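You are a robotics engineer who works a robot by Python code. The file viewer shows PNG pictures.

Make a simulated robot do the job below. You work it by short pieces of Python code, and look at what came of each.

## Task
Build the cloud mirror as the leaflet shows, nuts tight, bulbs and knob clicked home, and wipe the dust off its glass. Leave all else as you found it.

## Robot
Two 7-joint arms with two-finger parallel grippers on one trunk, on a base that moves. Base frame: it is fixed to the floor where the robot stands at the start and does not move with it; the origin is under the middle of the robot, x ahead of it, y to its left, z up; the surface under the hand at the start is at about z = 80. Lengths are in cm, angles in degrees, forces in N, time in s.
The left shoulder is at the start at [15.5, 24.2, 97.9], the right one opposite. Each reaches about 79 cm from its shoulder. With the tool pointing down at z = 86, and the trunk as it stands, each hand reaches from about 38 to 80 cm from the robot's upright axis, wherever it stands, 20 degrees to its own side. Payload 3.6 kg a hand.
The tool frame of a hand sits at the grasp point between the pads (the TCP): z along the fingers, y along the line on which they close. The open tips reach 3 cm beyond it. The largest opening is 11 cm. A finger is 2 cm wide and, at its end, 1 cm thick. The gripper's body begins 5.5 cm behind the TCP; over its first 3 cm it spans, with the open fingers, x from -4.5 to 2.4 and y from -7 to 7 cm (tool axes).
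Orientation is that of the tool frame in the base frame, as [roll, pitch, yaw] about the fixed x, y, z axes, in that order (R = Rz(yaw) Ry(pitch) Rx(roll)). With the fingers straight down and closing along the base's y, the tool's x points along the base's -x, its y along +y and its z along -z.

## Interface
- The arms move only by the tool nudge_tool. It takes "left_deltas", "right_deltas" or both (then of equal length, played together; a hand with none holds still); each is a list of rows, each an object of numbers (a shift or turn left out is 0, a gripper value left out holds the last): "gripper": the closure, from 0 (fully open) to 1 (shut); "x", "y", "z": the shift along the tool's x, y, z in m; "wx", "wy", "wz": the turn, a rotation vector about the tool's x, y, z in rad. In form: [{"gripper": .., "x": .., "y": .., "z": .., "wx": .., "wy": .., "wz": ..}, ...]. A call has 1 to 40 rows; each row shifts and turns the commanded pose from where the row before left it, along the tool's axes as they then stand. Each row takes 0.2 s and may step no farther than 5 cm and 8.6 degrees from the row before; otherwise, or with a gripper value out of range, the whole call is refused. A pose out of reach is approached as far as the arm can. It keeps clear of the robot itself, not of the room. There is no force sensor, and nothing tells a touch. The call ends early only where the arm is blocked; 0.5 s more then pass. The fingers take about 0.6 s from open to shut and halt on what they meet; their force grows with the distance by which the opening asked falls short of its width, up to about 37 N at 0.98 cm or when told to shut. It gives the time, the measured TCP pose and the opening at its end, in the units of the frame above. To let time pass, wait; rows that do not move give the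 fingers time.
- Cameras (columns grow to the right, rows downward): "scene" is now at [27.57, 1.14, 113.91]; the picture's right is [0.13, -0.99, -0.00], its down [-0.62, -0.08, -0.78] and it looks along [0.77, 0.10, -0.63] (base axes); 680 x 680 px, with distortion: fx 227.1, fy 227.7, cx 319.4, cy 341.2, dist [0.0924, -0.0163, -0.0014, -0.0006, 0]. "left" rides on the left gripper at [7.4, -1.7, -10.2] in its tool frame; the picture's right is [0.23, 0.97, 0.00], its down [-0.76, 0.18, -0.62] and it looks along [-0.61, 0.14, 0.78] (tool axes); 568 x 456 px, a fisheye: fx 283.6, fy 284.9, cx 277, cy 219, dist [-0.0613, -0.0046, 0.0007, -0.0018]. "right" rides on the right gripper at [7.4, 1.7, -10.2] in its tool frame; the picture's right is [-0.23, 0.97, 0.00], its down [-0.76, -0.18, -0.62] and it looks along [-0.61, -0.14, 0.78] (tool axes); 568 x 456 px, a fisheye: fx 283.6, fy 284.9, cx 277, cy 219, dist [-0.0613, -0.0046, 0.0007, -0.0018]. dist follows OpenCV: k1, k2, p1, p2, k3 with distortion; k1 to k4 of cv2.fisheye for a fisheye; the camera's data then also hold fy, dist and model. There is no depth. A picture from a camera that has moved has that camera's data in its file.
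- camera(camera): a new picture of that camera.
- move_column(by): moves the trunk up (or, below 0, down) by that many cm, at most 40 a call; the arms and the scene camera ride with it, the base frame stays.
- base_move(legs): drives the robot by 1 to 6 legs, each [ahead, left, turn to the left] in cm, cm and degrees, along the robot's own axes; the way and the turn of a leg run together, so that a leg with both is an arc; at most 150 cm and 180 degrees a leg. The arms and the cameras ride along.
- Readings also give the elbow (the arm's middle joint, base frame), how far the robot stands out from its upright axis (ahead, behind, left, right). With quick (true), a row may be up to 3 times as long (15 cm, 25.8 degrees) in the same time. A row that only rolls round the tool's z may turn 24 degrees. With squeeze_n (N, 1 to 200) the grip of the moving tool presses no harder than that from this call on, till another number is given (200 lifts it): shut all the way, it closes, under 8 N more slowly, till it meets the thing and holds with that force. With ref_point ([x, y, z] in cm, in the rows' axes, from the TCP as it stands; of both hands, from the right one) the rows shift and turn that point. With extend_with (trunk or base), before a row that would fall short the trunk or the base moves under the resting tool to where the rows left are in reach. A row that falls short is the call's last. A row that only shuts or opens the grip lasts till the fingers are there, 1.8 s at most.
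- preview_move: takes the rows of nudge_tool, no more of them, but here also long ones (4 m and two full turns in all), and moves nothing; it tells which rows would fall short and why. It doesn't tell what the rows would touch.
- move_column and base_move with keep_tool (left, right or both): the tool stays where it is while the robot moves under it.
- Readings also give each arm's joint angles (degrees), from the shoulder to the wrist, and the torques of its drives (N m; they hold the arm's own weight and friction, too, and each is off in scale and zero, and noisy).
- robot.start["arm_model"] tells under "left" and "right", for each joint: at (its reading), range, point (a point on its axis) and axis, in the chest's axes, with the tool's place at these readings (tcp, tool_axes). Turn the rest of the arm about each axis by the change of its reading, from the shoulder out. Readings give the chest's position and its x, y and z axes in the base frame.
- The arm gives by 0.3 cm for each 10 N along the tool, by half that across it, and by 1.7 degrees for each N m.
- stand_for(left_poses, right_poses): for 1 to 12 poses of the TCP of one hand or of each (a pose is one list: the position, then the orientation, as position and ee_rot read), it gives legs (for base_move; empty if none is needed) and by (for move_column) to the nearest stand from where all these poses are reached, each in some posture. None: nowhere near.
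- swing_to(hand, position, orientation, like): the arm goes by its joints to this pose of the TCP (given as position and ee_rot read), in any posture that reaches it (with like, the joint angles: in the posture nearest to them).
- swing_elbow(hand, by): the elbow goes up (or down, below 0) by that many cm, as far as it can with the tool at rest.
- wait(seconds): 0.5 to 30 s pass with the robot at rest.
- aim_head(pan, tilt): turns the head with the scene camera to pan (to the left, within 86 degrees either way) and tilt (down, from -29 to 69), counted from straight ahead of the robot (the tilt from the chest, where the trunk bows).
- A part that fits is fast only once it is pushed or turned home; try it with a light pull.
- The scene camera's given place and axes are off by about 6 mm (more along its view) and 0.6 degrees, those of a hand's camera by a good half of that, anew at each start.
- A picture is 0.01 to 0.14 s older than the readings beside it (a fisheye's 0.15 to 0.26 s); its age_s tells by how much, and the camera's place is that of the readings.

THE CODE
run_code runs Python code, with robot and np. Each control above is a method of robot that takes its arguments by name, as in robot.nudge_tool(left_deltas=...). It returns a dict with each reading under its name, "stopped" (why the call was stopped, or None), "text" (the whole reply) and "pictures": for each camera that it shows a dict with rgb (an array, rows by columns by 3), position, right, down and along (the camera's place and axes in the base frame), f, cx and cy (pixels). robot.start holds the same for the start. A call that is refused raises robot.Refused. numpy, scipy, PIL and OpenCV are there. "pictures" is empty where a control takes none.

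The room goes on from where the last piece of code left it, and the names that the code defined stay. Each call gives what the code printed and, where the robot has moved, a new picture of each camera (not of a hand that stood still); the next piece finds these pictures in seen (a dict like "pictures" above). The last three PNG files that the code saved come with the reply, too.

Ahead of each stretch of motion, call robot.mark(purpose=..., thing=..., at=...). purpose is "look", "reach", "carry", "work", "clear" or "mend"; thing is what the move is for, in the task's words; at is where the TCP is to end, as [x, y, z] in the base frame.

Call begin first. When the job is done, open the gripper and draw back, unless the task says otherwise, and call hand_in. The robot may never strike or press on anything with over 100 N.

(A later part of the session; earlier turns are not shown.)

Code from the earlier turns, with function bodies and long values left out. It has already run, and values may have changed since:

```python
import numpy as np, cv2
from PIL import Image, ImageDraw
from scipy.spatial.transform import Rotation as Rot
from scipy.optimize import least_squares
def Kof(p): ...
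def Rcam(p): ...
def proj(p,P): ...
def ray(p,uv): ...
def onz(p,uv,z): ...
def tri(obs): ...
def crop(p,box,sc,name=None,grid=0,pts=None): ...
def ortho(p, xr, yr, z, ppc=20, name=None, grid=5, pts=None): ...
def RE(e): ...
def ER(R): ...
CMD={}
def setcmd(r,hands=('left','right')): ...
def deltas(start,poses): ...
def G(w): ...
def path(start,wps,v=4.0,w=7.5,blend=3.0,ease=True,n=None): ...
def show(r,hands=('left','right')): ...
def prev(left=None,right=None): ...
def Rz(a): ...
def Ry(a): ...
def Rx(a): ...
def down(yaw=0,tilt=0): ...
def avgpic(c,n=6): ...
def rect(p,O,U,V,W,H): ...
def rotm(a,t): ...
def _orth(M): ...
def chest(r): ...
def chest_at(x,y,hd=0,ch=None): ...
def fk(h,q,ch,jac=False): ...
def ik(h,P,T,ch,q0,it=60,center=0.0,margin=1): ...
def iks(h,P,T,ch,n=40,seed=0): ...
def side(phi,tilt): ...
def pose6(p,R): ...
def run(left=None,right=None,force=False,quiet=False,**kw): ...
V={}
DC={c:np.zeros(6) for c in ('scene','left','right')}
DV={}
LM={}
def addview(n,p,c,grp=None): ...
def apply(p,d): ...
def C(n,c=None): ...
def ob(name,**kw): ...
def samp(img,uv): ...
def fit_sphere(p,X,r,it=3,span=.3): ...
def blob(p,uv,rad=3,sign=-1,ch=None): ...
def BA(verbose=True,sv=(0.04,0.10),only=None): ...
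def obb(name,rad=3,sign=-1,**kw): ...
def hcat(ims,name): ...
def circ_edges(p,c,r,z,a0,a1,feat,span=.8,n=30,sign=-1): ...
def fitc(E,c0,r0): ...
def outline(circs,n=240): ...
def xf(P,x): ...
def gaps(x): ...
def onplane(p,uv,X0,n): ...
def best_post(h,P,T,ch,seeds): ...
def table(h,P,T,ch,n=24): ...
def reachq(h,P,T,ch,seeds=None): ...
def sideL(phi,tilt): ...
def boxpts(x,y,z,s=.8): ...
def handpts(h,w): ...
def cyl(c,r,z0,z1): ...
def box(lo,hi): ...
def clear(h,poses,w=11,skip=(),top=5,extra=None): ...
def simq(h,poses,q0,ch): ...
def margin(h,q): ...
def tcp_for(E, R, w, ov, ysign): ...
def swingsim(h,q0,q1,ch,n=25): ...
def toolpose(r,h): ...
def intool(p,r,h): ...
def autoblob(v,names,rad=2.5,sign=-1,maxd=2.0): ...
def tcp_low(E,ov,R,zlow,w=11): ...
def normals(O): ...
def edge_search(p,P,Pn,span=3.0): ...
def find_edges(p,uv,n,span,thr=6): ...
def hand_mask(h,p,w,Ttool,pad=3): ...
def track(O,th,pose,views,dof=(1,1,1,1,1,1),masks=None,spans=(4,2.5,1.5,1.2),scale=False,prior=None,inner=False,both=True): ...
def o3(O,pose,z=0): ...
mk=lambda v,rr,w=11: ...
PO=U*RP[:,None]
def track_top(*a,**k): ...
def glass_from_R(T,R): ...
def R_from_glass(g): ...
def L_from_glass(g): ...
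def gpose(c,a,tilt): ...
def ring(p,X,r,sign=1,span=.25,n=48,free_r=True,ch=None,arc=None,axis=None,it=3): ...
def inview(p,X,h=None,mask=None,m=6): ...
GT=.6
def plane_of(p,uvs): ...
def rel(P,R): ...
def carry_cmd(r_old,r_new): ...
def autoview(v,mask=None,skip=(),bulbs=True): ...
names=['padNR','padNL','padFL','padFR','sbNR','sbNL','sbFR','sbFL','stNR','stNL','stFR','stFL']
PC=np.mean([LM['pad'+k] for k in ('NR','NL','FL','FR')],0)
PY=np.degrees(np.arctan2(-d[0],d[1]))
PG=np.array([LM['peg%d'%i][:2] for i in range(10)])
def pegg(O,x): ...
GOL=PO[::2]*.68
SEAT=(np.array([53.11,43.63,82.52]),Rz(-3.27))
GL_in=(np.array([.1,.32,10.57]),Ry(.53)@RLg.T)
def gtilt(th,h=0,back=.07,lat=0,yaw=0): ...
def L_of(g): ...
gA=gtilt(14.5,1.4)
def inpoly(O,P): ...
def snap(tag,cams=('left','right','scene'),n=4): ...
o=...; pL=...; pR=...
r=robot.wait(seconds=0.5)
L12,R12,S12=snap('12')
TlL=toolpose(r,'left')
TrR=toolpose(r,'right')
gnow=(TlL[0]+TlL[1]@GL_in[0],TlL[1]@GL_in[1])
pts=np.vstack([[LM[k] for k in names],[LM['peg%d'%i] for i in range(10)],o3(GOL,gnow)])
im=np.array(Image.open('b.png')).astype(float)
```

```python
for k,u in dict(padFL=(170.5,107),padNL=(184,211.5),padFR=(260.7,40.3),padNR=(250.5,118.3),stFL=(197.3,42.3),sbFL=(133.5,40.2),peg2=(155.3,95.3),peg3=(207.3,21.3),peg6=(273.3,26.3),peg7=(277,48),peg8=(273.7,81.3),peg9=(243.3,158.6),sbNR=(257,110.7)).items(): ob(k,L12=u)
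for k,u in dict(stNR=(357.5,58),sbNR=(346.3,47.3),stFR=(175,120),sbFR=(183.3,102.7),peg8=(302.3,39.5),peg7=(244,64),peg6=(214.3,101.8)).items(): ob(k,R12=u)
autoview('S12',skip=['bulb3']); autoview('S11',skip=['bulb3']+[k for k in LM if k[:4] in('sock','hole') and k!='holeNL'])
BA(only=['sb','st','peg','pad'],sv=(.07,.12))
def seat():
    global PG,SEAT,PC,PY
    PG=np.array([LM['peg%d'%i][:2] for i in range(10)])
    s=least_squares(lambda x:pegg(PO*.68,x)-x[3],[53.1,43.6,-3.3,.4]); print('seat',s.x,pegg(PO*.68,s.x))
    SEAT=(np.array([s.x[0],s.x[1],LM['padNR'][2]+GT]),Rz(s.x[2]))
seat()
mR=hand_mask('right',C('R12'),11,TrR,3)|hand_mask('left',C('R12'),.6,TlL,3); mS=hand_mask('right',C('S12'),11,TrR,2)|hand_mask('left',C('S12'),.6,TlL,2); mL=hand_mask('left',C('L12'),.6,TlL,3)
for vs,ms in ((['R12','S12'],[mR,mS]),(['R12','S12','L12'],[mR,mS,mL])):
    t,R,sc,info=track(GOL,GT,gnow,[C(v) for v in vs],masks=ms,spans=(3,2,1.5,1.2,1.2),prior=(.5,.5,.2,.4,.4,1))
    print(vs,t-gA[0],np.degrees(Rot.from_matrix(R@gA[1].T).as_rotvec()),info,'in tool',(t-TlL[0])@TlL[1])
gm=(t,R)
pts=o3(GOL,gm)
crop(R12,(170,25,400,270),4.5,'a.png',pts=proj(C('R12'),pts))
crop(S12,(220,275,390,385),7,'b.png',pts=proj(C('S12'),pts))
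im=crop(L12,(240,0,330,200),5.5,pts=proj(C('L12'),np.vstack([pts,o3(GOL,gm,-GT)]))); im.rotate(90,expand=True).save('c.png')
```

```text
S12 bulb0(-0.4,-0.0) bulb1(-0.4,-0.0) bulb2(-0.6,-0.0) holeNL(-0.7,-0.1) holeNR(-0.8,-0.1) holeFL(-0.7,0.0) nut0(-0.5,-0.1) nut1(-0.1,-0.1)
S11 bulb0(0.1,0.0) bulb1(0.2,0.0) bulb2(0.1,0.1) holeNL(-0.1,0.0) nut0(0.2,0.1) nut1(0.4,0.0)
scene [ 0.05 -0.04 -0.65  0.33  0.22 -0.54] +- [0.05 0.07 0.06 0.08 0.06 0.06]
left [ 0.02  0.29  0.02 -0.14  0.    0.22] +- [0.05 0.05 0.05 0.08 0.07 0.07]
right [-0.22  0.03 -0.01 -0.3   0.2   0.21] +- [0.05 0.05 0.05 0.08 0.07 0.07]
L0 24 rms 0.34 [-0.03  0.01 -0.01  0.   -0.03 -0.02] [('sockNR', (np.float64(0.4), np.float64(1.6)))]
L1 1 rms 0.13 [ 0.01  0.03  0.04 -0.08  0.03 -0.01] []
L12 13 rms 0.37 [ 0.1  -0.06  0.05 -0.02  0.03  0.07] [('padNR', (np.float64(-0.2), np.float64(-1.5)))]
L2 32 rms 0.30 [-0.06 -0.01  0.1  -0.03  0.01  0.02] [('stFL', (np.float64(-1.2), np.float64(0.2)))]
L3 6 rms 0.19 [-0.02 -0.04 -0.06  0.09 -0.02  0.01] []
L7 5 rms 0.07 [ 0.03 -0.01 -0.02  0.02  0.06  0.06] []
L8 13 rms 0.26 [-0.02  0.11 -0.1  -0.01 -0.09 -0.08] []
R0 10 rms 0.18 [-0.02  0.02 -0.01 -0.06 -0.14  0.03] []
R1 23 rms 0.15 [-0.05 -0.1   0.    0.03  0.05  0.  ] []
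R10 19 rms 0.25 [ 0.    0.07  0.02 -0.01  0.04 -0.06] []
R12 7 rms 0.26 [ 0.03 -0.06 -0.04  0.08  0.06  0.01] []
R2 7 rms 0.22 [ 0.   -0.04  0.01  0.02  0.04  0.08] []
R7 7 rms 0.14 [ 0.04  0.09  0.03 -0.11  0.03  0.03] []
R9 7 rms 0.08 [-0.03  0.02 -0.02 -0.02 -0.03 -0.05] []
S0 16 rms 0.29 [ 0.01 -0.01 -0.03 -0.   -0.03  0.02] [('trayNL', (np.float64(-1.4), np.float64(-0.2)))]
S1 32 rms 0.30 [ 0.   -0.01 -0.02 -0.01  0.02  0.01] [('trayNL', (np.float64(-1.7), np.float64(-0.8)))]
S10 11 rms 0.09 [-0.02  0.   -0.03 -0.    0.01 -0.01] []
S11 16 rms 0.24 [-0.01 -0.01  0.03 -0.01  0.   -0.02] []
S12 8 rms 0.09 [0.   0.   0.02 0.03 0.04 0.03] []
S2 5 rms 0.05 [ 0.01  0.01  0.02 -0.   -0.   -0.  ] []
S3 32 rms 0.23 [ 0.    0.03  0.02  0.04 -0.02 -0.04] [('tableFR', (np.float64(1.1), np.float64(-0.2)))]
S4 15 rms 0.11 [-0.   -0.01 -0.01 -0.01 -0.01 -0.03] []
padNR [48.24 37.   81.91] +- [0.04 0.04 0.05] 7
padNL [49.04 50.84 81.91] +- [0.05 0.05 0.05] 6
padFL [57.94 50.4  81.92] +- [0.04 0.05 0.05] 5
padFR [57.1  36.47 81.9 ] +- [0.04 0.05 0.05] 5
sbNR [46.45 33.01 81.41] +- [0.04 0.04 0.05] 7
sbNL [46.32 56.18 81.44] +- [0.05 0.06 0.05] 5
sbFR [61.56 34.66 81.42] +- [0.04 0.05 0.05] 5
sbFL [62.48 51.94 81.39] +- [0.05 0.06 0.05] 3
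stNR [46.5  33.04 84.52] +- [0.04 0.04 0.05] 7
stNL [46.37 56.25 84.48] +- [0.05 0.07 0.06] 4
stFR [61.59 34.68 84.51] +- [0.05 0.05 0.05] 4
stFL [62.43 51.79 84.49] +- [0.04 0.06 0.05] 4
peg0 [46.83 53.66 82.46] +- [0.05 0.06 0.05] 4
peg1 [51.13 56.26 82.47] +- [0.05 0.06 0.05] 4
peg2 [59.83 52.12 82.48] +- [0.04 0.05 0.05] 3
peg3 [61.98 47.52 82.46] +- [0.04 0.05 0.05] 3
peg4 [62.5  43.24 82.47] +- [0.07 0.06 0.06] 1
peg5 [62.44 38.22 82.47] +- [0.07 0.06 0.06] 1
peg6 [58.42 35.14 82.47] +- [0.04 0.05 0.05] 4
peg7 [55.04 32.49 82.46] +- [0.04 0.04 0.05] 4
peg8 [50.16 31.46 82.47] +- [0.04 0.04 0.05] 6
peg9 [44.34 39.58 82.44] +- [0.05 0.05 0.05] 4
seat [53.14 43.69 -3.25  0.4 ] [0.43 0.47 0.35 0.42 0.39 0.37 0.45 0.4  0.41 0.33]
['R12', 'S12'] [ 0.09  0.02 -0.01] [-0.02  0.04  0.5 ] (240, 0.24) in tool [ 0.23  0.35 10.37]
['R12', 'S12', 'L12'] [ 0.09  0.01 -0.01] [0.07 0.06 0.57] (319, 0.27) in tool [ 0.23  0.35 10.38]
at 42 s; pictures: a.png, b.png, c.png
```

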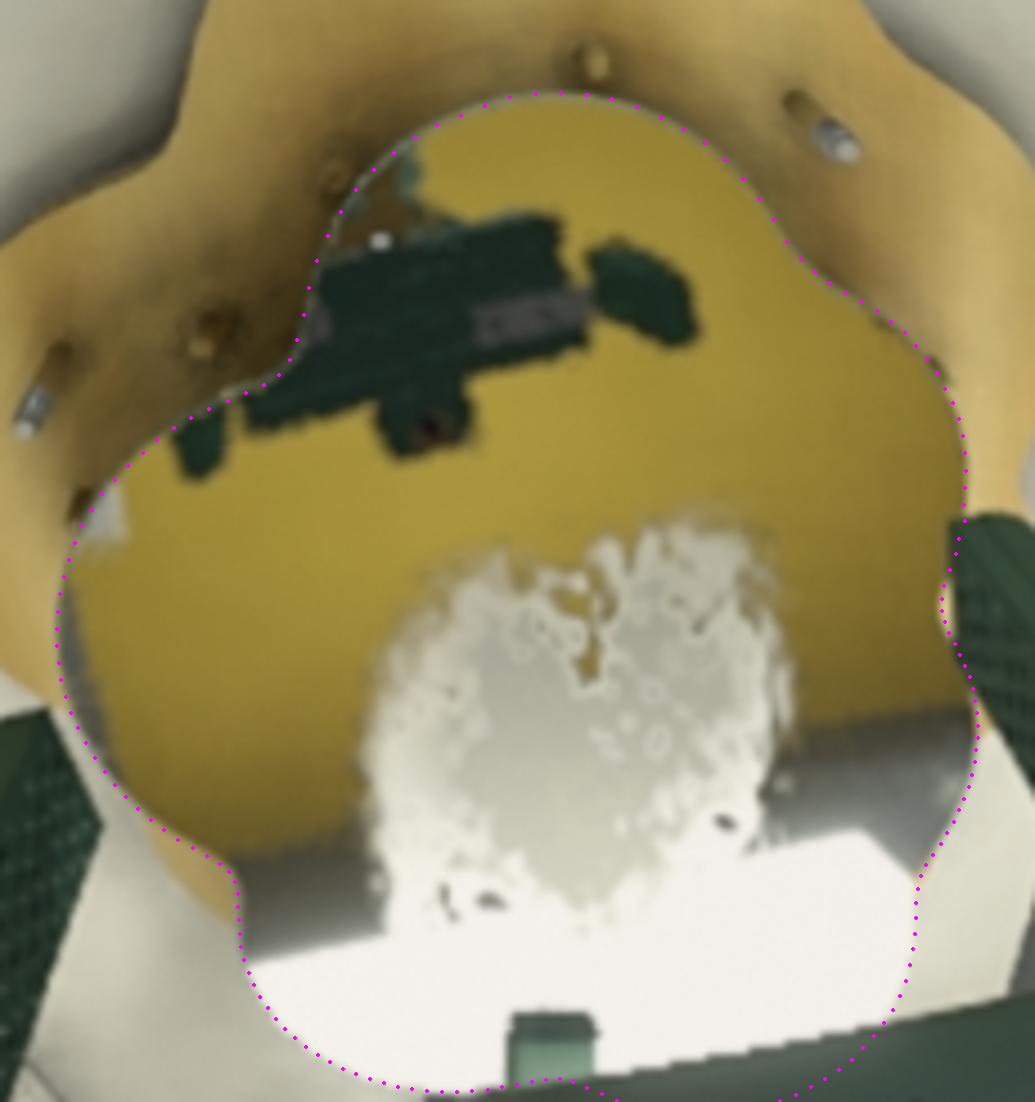

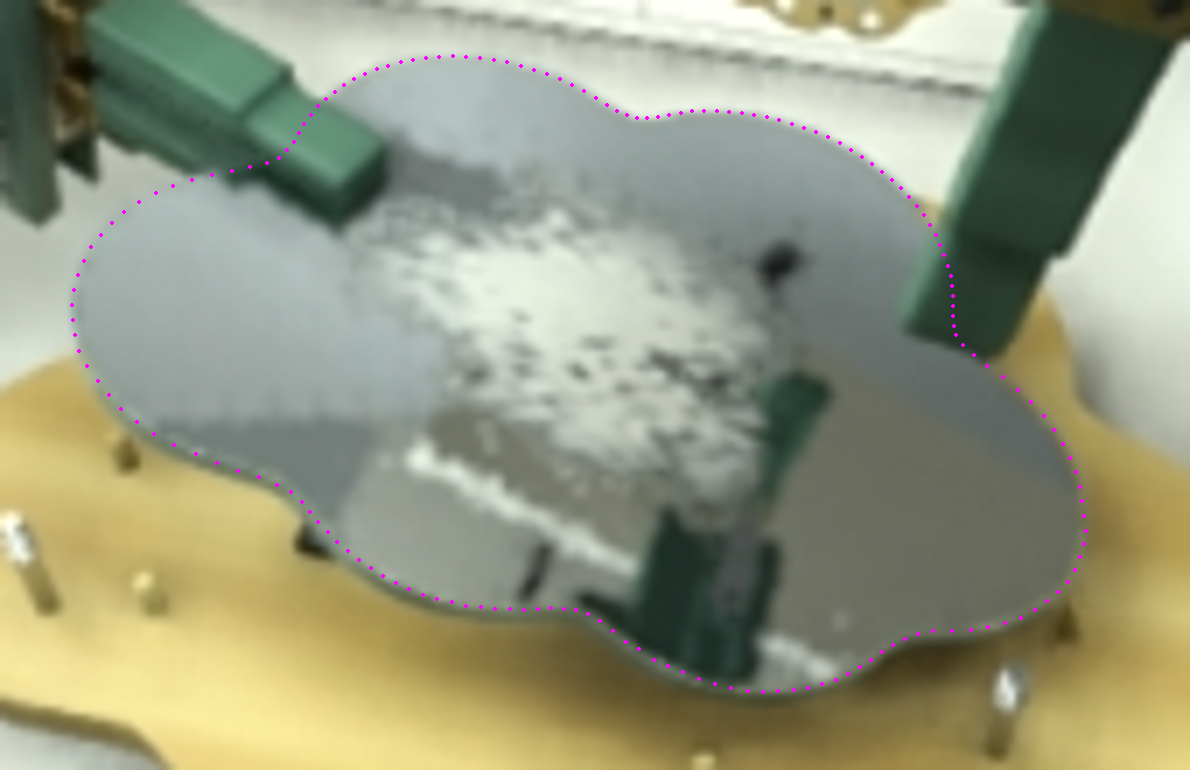

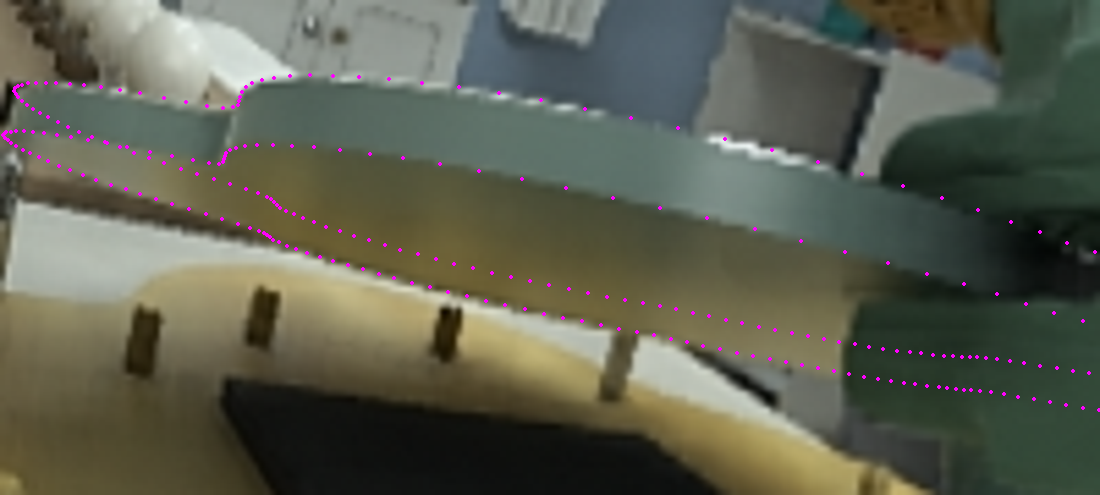

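```python
ZP=81.47
GL_in=((gm[0]-CMD['left'][0])@CMD['left'][1],CMD['left'][1].T@gm[1]); print(GL_in[0])
dG=GL_in[1].T@np.array([0,0,1.]); dG[2]=0; dG/=np.linalg.norm(dG); dW=SEAT[1]@dG; latW=np.array([-dW[1],dW[0],0]); hW=np.degrees(np.arctan2(dW[1],dW[0]))
GOF=PO*.68; s_=GOF@dG[:2]; F=np.r_[GOF[s_.argmax()],-GT]; FW=SEAT[0]+SEAT[1]@F
padS=max((LM[k]-FW)@dW for k in('padNR','padFR')); print('pad corner from far tip',padS)
def gtilt(th,h=0,back=.07,lat=0):
    R=Rot.from_rotvec(latW*np.radians(th)).as_matrix()@SEAT[1]; P=FW-dW*back+latW*lat; P[2]=ZP+h+max(0,.44+padS*np.tan(np.radians(th)))
    return P-R@F,R
def peggaps(g):
    out=[]
    for i in range(10):
        Pz=np.array([[*PG[i],z] for z in np.linspace(81.5,82.47,11)]); Q=(Pz-g[0])@g[1]; m=(Q[:,2]>-GT-.05)&(Q[:,2]<0)
        out.append(-inpoly(GOF,Q[m]).max()-.29 if m.any() else np.nan)
    return np.array(out)
for back in (.04,.08):
    for th_,h in ((14.5,.7),(14.5,.3),(14.5,0),(11,0),(8,0),(6,0),(4,0),(2,0),(0,0)): print(back,th_,h,peggaps(gtilt(th_,h,back)))
Q=o3(GOF,GL_in,-GT); m=(np.abs(Q[:,0])<1.0)&(Q[:,2]<4); print(Q[m].T)
```

```text
[ 0.18  0.3  10.54]
pad corner from far tip -4.224206320473335
0.04 14.5 0.7 [ nan  nan  nan  nan  nan  nan  nan  nan 0.07  nan]
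0.04 14.5 0.3 [ nan  nan  nan  nan  nan  nan  nan 0.08 0.04  nan]
0.04 14.5 0 [ nan  nan  nan  nan  nan  nan  nan 0.05 0.04  nan]
0.04 11 0 [ nan  nan  nan  nan  nan  nan  nan 0.06 0.05 0.02]
0.04 8 0 [ nan  nan  nan  nan  nan  nan 0.12 0.09 0.08 0.02]
0.04 6 0 [ nan  nan  nan  nan  nan 0.08 0.13 0.1  0.1  0.03]
0.04 4 0 [ nan  nan  nan  nan  nan 0.09 0.16 0.11 0.12 0.04]
0.04 2 0 [0.14  nan  nan 0.12 0.08 0.09 0.18 0.12 0.14 0.05]
0.04 0 0 [0.14 0.14 0.03 0.12 0.08 0.09 0.2  0.13 0.16 0.06]
0.08 14.5 0.7 [ nan  nan  nan  nan  nan  nan  nan  nan 0.11  nan]
0.08 14.5 0.3 [ nan  nan  nan  nan  nan  nan  nan 0.1  0.08  nan]
0.08 14.5 0 [ nan  nan  nan  nan  nan  nan  nan 0.07 0.08  nan]
0.08 11 0 [ nan  nan  nan  nan  nan  nan  nan 0.08 0.09 0.04]
0.08 8 0 [ nan  nan  nan  nan  nan  nan 0.16 0.11 0.12 0.04]
0.08 6 0 [ nan  nan  nan  nan  nan 0.09 0.17 0.12 0.14 0.04]
0.08 4 0 [ nan  nan  nan  nan  nan 0.09 0.19 0.13 0.16 0.05]
0.08 2 0 [0.14  nan  nan 0.11 0.05 0.09 0.21 0.14 0.18 0.06]
0.08 0 0 [ 0.14  0.1  -0.01  0.11  0.05  0.1   0.23  0.15  0.2   0.07]
[[ 0.96  0.79  0.61  0.44  0.27  0.1  -0.06 -0.23 -0.4  -0.57 -0.75 -0.93]
 [-0.3  -0.3  -0.3  -0.3  -0.3  -0.3  -0.29 -0.29 -0.29 -0.29 -0.29 -0.29]
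 [ 0.66  0.7   0.76  0.81  0.85  0.89  0.92  0.93  0.92  0.89  0.82  0.72]]
at 42 s; pictures: none, as the robot has not moved
```

```python
BK=.03
pl=[L_of(gtilt(14.5,h,BK)) for h in (1.25,.9,.5,.2,0.0,-.06)]; pl+=[pl[-1]]*2
c=clear('left',pl,w=.6,skip=('cloth',)); print(c, clear('left',pl[-1:],w=.6))
robot.mark(purpose='carry',thing='glass',at=pl[-1][0].tolist())
r=run(left=pl)
def gcheck(tag,guess,wl):
    a=snap(tag); TlL=toolpose(r,'left'); TrR=toolpose(r,'right')
    DV['R'+tag]=DV['R12'].copy(); DV['S'+tag]=DV['S12'].copy(); DV['L'+tag]=DV['L12'].copy()
    for v0,v in (('R12','R'+tag),('S12','S'+tag)):
        print(v,np.array(V[v]['position'])-V[v0]['position'],np.degrees(Rot.from_matrix(Rcam(V[v])@Rcam(V[v0]).T).as_rotvec()))
    mR=hand_mask('right',C('R'+tag),11,TrR,3)|hand_mask('left',C('R'+tag),wl,TlL,3); mS=hand_mask('right',C('S'+tag),11,TrR,2)|hand_mask('left',C('S'+tag),wl,TlL,2)
    t,R,sc,info=track(GOL,GT,guess,[C('R'+tag),C('S'+tag)],masks=[mR,mS],spans=(3,2,1.5,1.2,1.2),prior=(.5,.5,.3,1,1,1))
    print('glass',t-guess[0],np.degrees(Rot.from_matrix(R@guess[1].T).as_rotvec()),info,'far tip',t+R@F,'gaps',peggaps((t,R)))
    pts=np.vstack([o3(GOL[::2],(t,R)),[LM[k] for k in ('stNR','stFR','stNL','stFL')],[LM['peg%d'%i] for i in range(10)]])
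    crop(V['R'+tag],(165,20,405,270),4.4,'a.png',pts=proj(C('R'+tag),pts))
    crop(V['S'+tag],(210,285,390,400),7,'b.png',pts=proj(C('S'+tag),pts))
    crop(V['L'+tag],(130,0,360,270),4.2).rotate(90,expand=True).save('c.png')
    return t,R
gm=gcheck('13',gtilt(14.5,0,BK),.6); print(r['left_joint torques'])
```

```text
[(('body', 'plate'), (0.45, 7)), (('body', 'table'), (1.65, 7)), (('cam', 'plate'), (3.33, 5)), (('tip', 'plate'), (3.86, 7)), (('finger', 'peg2'), (3.89, 5))] [(('body', 'cloth'), (0.27, 0)), (('body', 'plate'), (0.45, 0)), (('body', 'table'), (1.65, 0)), (('wrist', 'cloth'), (3.31, 0)), (('cam', 'plate'), (3.33, 0))]
t 43.6 stopped None
left [56.11, 53.01, 87.23] [104.3, -0.1, -18.6] w 0.56 q [109.2, 20.5, -97.4, 52.2, -49.0, 113.0, -46.6] cmd-meas [-0.01 -0.01  0.14] [ 0.1 -0.2 -0.2]
R13 [ 0.   -0.01  0.01] [-0.01 -0.   -0.01]
S13 [-0.01  0.    0.  ] [ 0. -0. -0.]
glass [ 0.03  0.03 -0.07] [-0.07  0.07 -0.05] (246, 0.3) far tip [50.37 31.88 81.42] gaps [ nan  nan  nan  nan  nan  nan  nan 0.04 0.05  nan]
[14.2, -0.38, 5.07, 0.1, 1.08, 0.75, 0.0]
at 44 s; pictures: scene, left, a.png, b.png, c.png
```

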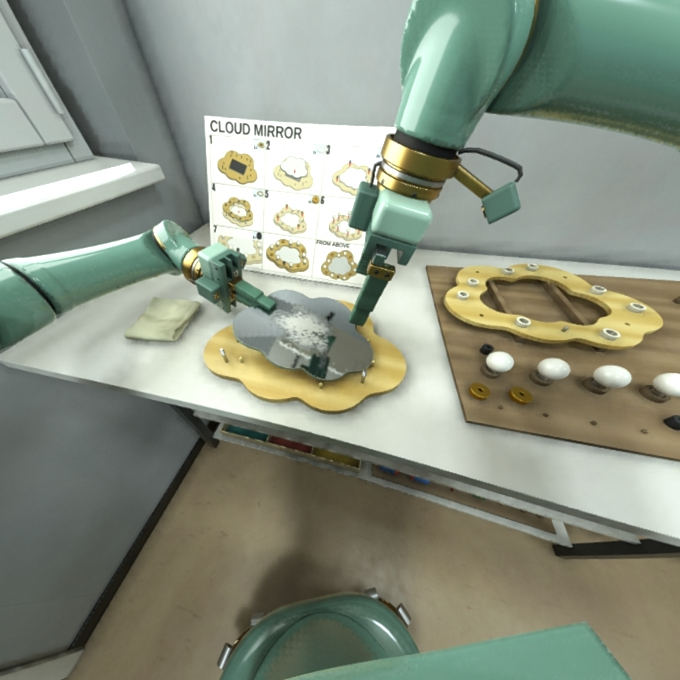

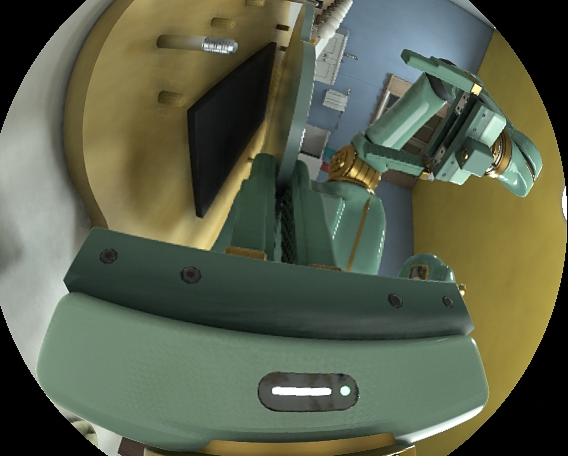

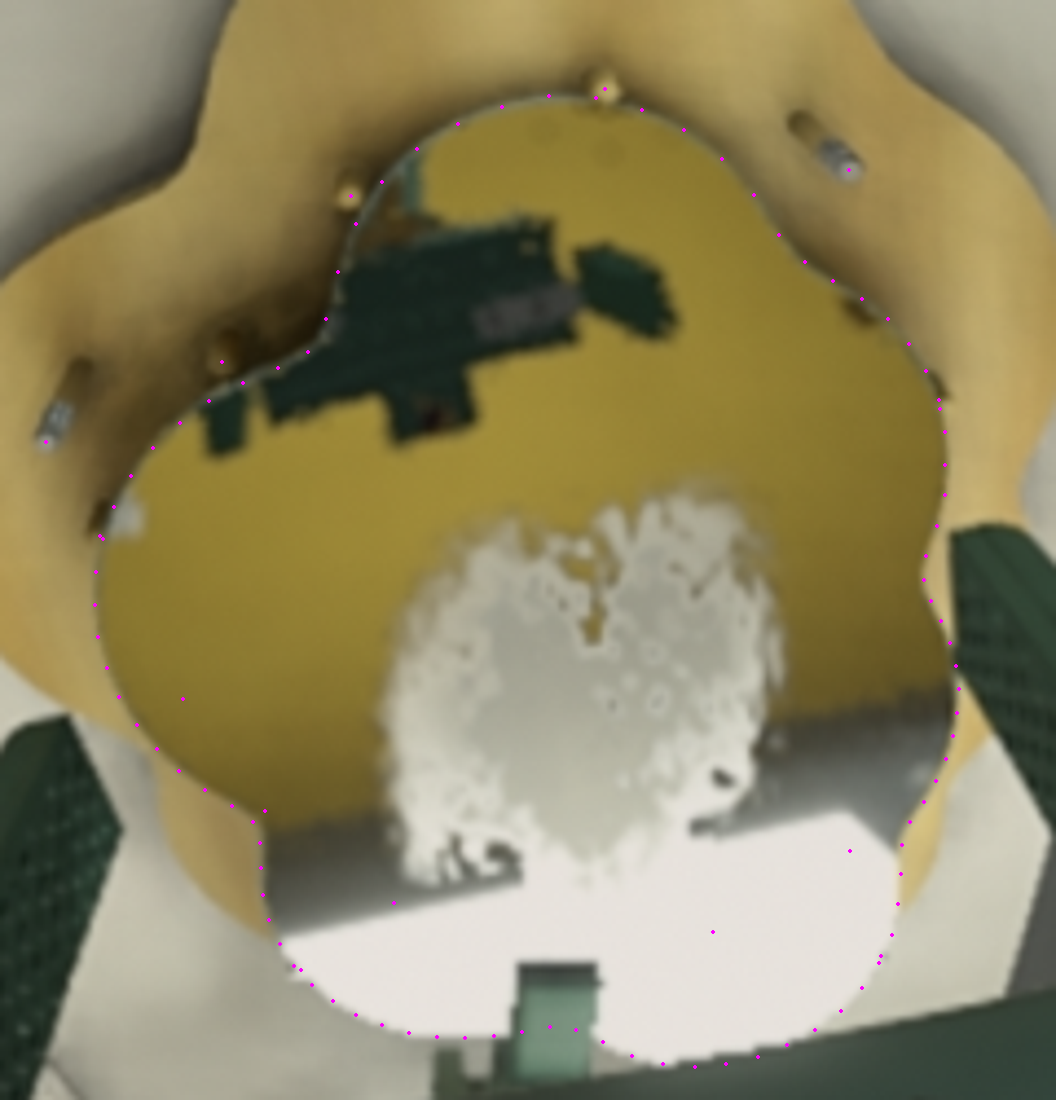

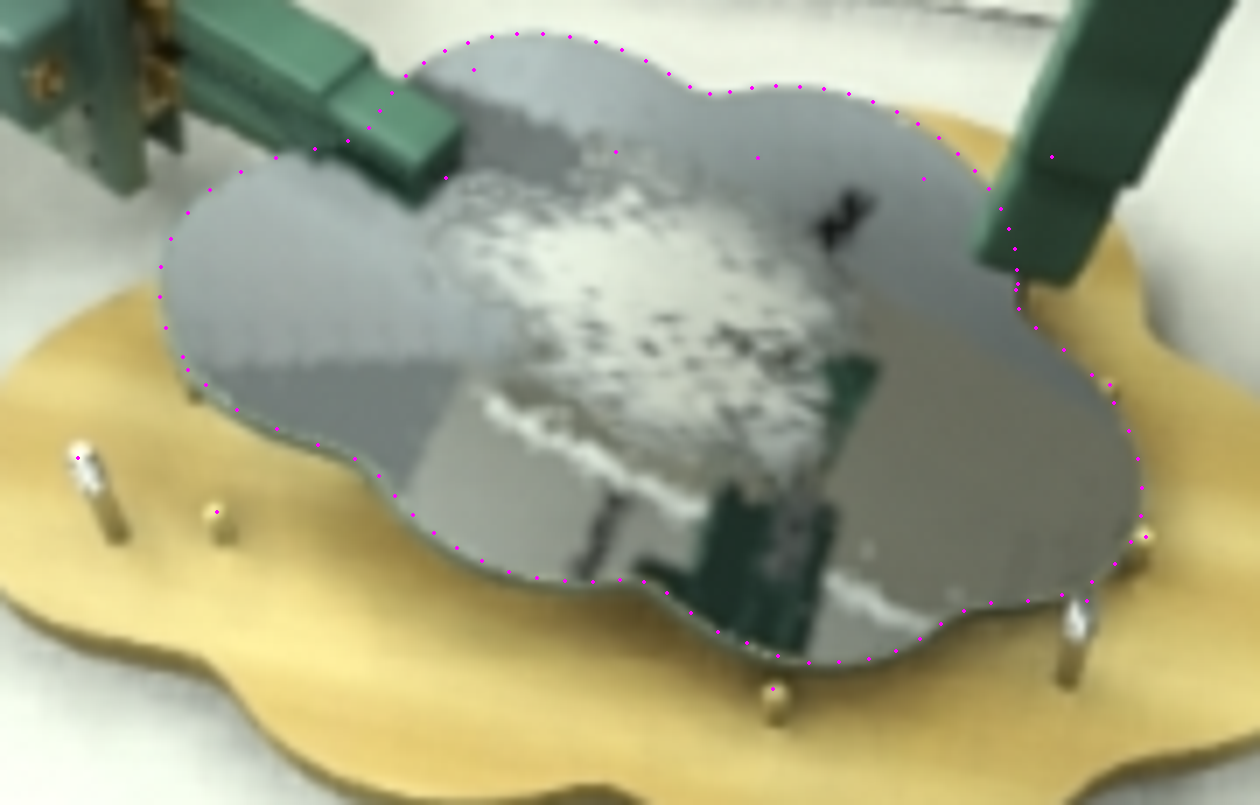

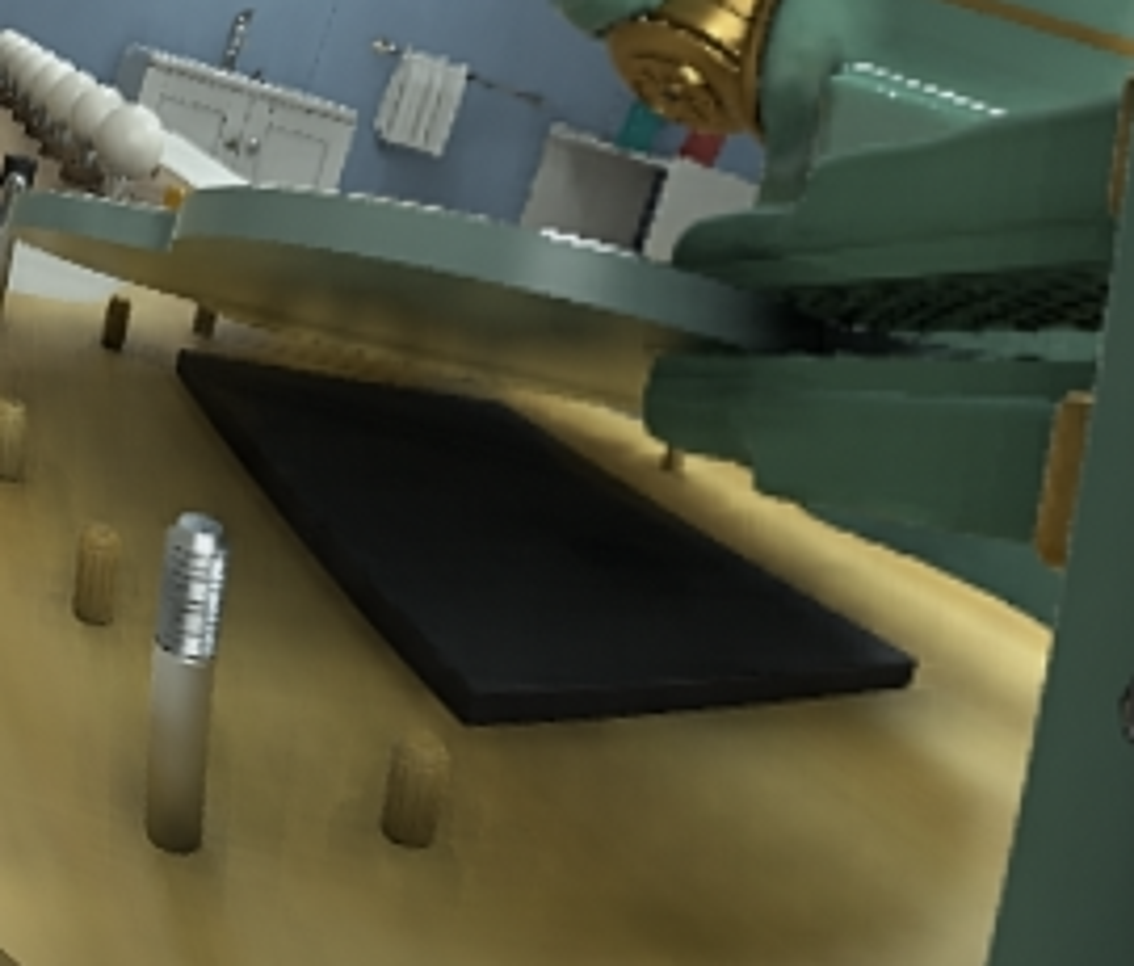

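```python
Kt=np.array([0,-.3,.7]); Kg=GL_in[1].T@(Kt-GL_in[0])
def fpose(thg,thf,w,back=BK,lat=0,slide=0):
    g=gtilt(thg,0,back,0); K=g[0]+g[1]@Kg+latW*lat
    Rf_=Rot.from_rotvec(latW*np.radians(thf-thg)).as_matrix()@g[1]@GL_in[1].T
    return K-Rf_@np.array([0,-w/2,.7+slide]),Rf_,G(w)
pl=[fpose(14.2,14.6,1.3),fpose(13.6,15.2,2.1)]+[fpose(a,b,w) for a,b,w in zip(np.linspace(12.8,7.4,8),np.linspace(16.5,31,8),np.linspace(2.8,5.5,8))]+[fpose(7,32,5.5)]*3
c=clear('left',pl); print(c,np.array([p[0] for p in pl[::2]])); assert c[0][1][0]>.25
robot.mark(purpose='carry',thing='glass',at=pl[-1][0].tolist())
r=run(left=pl)
gm=gcheck('14',gtilt(7,0,BK),5.5); print(r['left_joint torques'])
```

```text
[(('body', 'cloth'), (0.54, 0)), (('tip', 'plate'), (0.57, 10)), (('body', 'plate'), (0.75, 0)), (('finger', 'plate'), (1.31, 10)), (('tip', 'table'), (1.77, 10))] [[56.08 52.95 87.66]
 [56.04 52.84 87.87]
 [56.   52.72 87.67]
 [55.93 52.54 87.44]
 [55.85 52.3  87.16]
 [55.79 52.13 86.85]
 [55.79 52.13 86.85]]
t 46.3 stopped None
left [55.83, 52.08, 86.82] [121.8, -0.2, -18.8] w 5.48 q [116.2, 21.6, -100.7, 61.1, -55.5, 102.3, -36.2] cmd-meas [-0.04  0.05  0.03] [ 0.1 -0.  -0. ]
R14 [-0.01  0.01  0.01] [-0.02 -0.01  0.  ]
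S14 [-0.02  0.01  0.  ] [-0.01 -0.01  0.  ]
glass [-0.02 -0.09 -0.  ] [ 0.17  0.12 -0.39] (263, 0.27) far tip [50.25 31.79 81.44] gaps [  nan   nan   nan   nan   nan   nan  0.01  0.09 -0.02 -0.03]
[13.61, -1.23, 5.52, -0.44, 0.8, 0.36, -0.14]
at 46 s; pictures: scene, left, a.png, b.png, c.png
```

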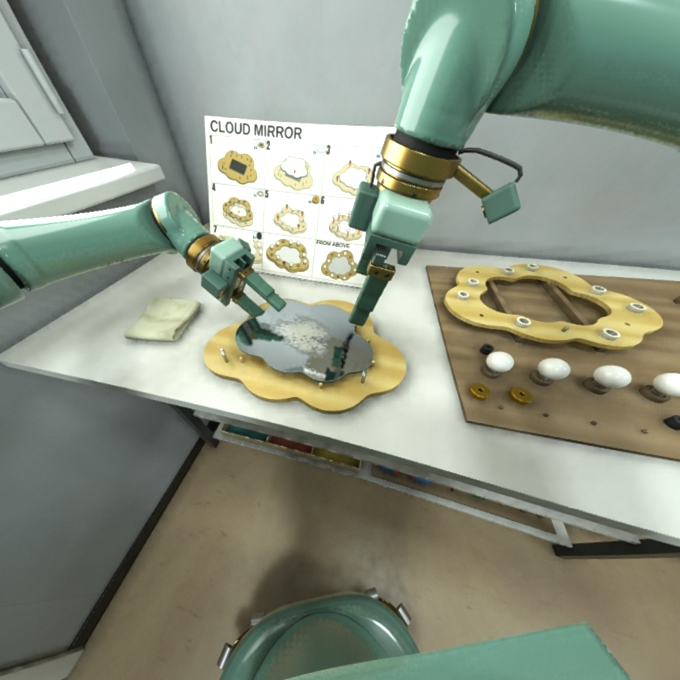

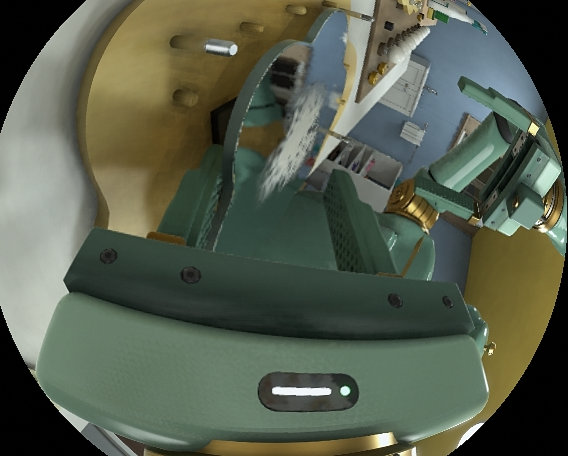

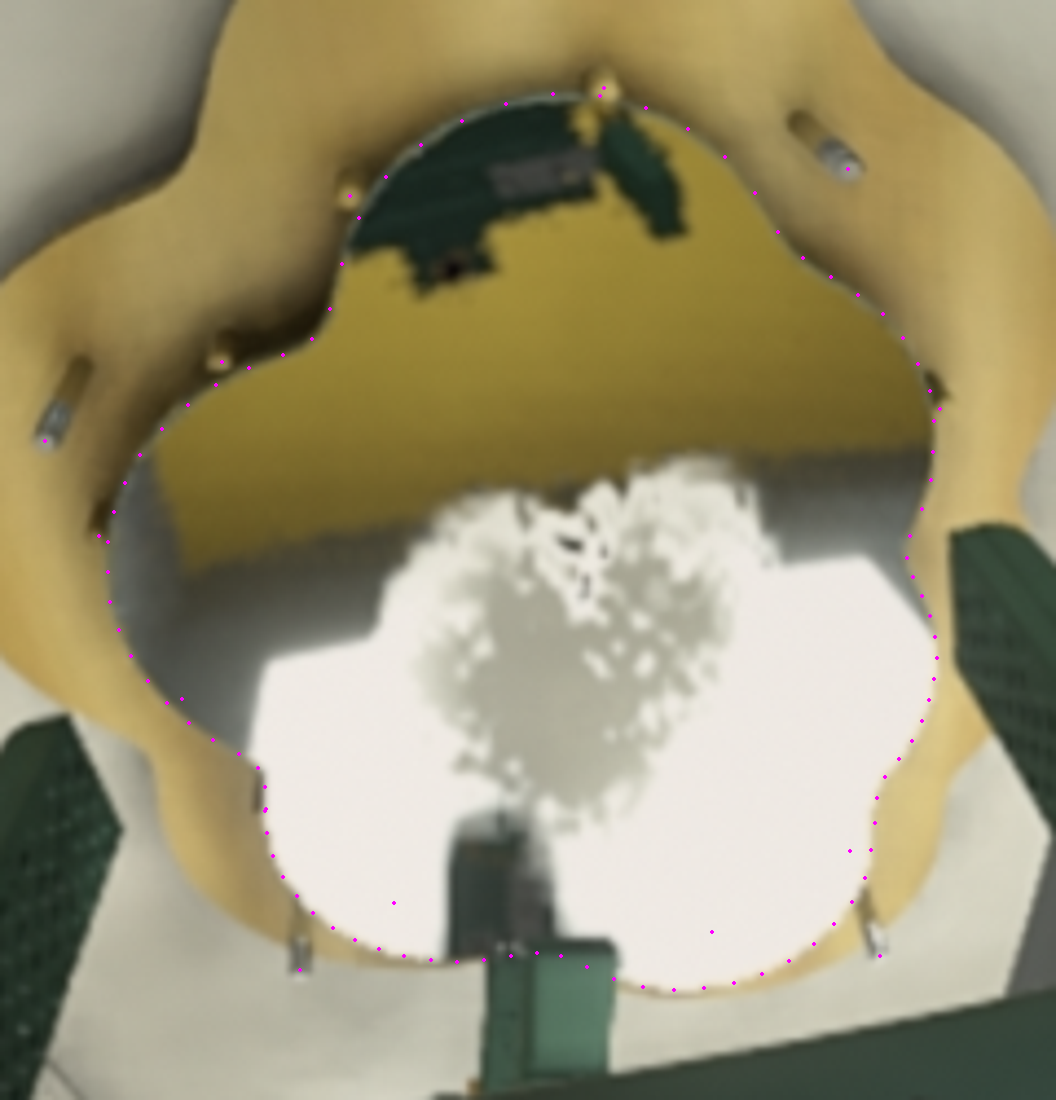

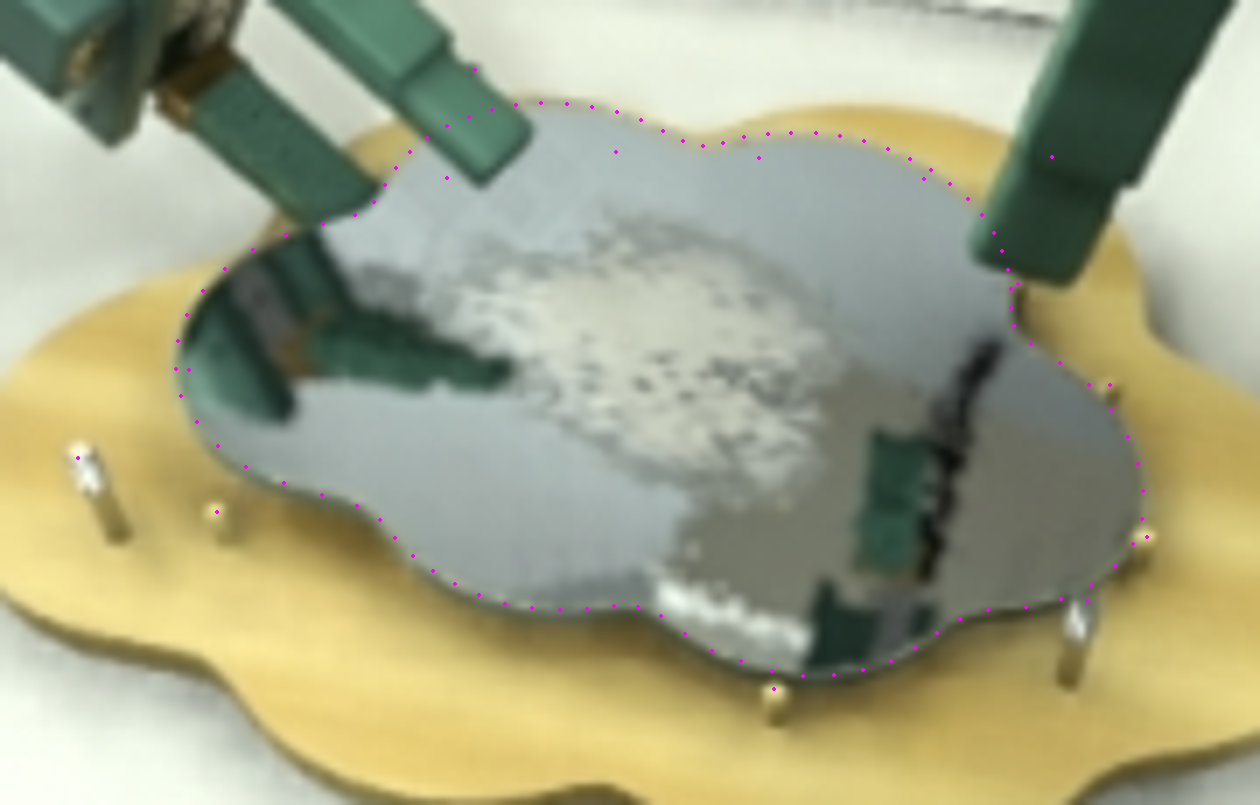

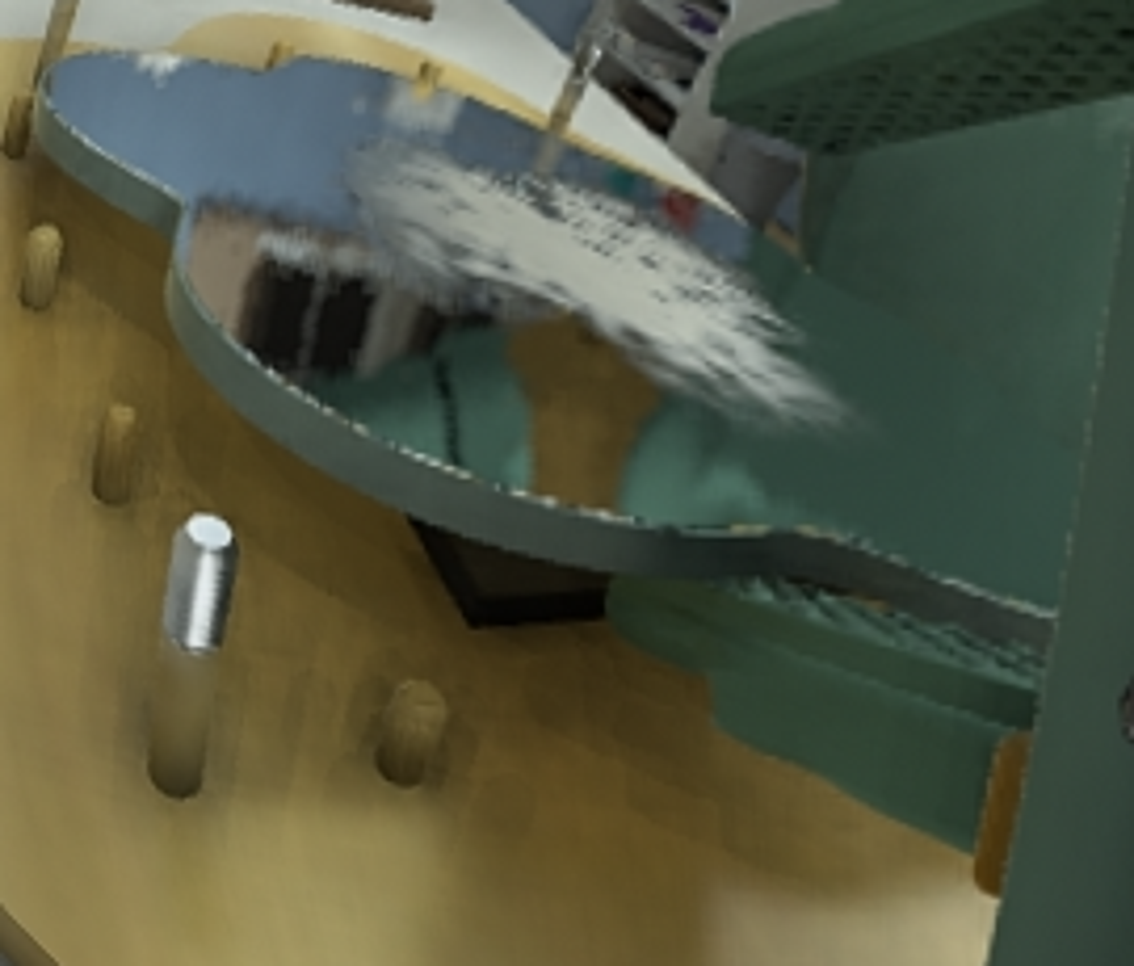

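```python
n_=gm[1][:,2]; ax=np.cross(n_,[0,0,1]); Rfl=Rot.from_rotvec(ax/np.linalg.norm(ax)*np.arccos(n_[2])).as_matrix()@gm[1]
ft=gm[0]+gm[1]@F; ft[2]=ZP+.44
for dy in (0,.2,.4):
    R_=Rz(dy)@Rfl; print(dy,peggaps((ft-R_@F,R_)))
LAT=-.05
pl=[fpose(7,b,6,lat=LAT*k/4) for k,b in enumerate((36,42,48,53,55))]
Rst=pl[-1][1]; T0=pl[-1][0]
low=(T0+Rst@np.array([0,-4,3]))[2]-ZP; print('tip above plate',low)
T0=T0-[0,0,low-.12]
pl+=[(T0-dW*s,Rst,G(6)) for s in (.1,.3,.5,.7,.9,1.1,1.3,1.5,1.75,2.0,2.0,2.0)]
c=clear('left',pl); print(c); assert c[0][1][0]>.05
robot.mark(purpose='carry',thing='glass',at=pl[-1][0].tolist())
r=run(left=pl)
gm=gcheck('15',SEAT,6); print(r['left_joint torques'])
```

```text
0 [0.21 0.22 0.11 0.1  0.18 0.08 0.09 0.13 0.05 0.  ]
0.2 [ 0.14  0.22  0.13  0.16  0.19  0.11  0.12  0.14  0.05 -0.03]
0.4 [ 0.08  0.22  0.15  0.22  0.2   0.15  0.15  0.15  0.05 -0.05]
tip above plate 0.21418191253987118
[(('tip', 'plate'), (0.09, 16)), (('tip', 'table'), (1.29, 16)), (('finger', 'plate'), (1.37, 0)), (('tip', 'peg2'), (2.55, 1)), (('finger', 'peg2'), (2.56, 0))]
t 49.8 stopped None
left [55.88, 52.67, 86.43] [144.7, -0.2, -18.6] w 5.99 q [127.0, 20.4, -108.9, 70.0, -64.4, 93.3, -24.7] cmd-meas [ 0.12  0.24 -0.09] [ 0.3 -0.  -0.3]
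R15 [-0.01 -0.02  0.01] [-0.   -0.01 -0.01]
S15 [ 0.   -0.01 -0.04] [ 0.   -0.01 -0.  ]
glass [-0.1  -0.15  0.07] [-0.07 -0.02 -0.2 ] (316, 0.22) far tip [50.21 31.69 82.  ] gaps [ 0.16  0.33  0.24  0.2   0.28  0.11  0.02  0.1  -0.06 -0.07]
[13.01, -0.11, 4.96, -1.11, 0.42, 0.13, 0.05]
at 50 s; pictures: scene, left, a.png, b.png, c.png
```

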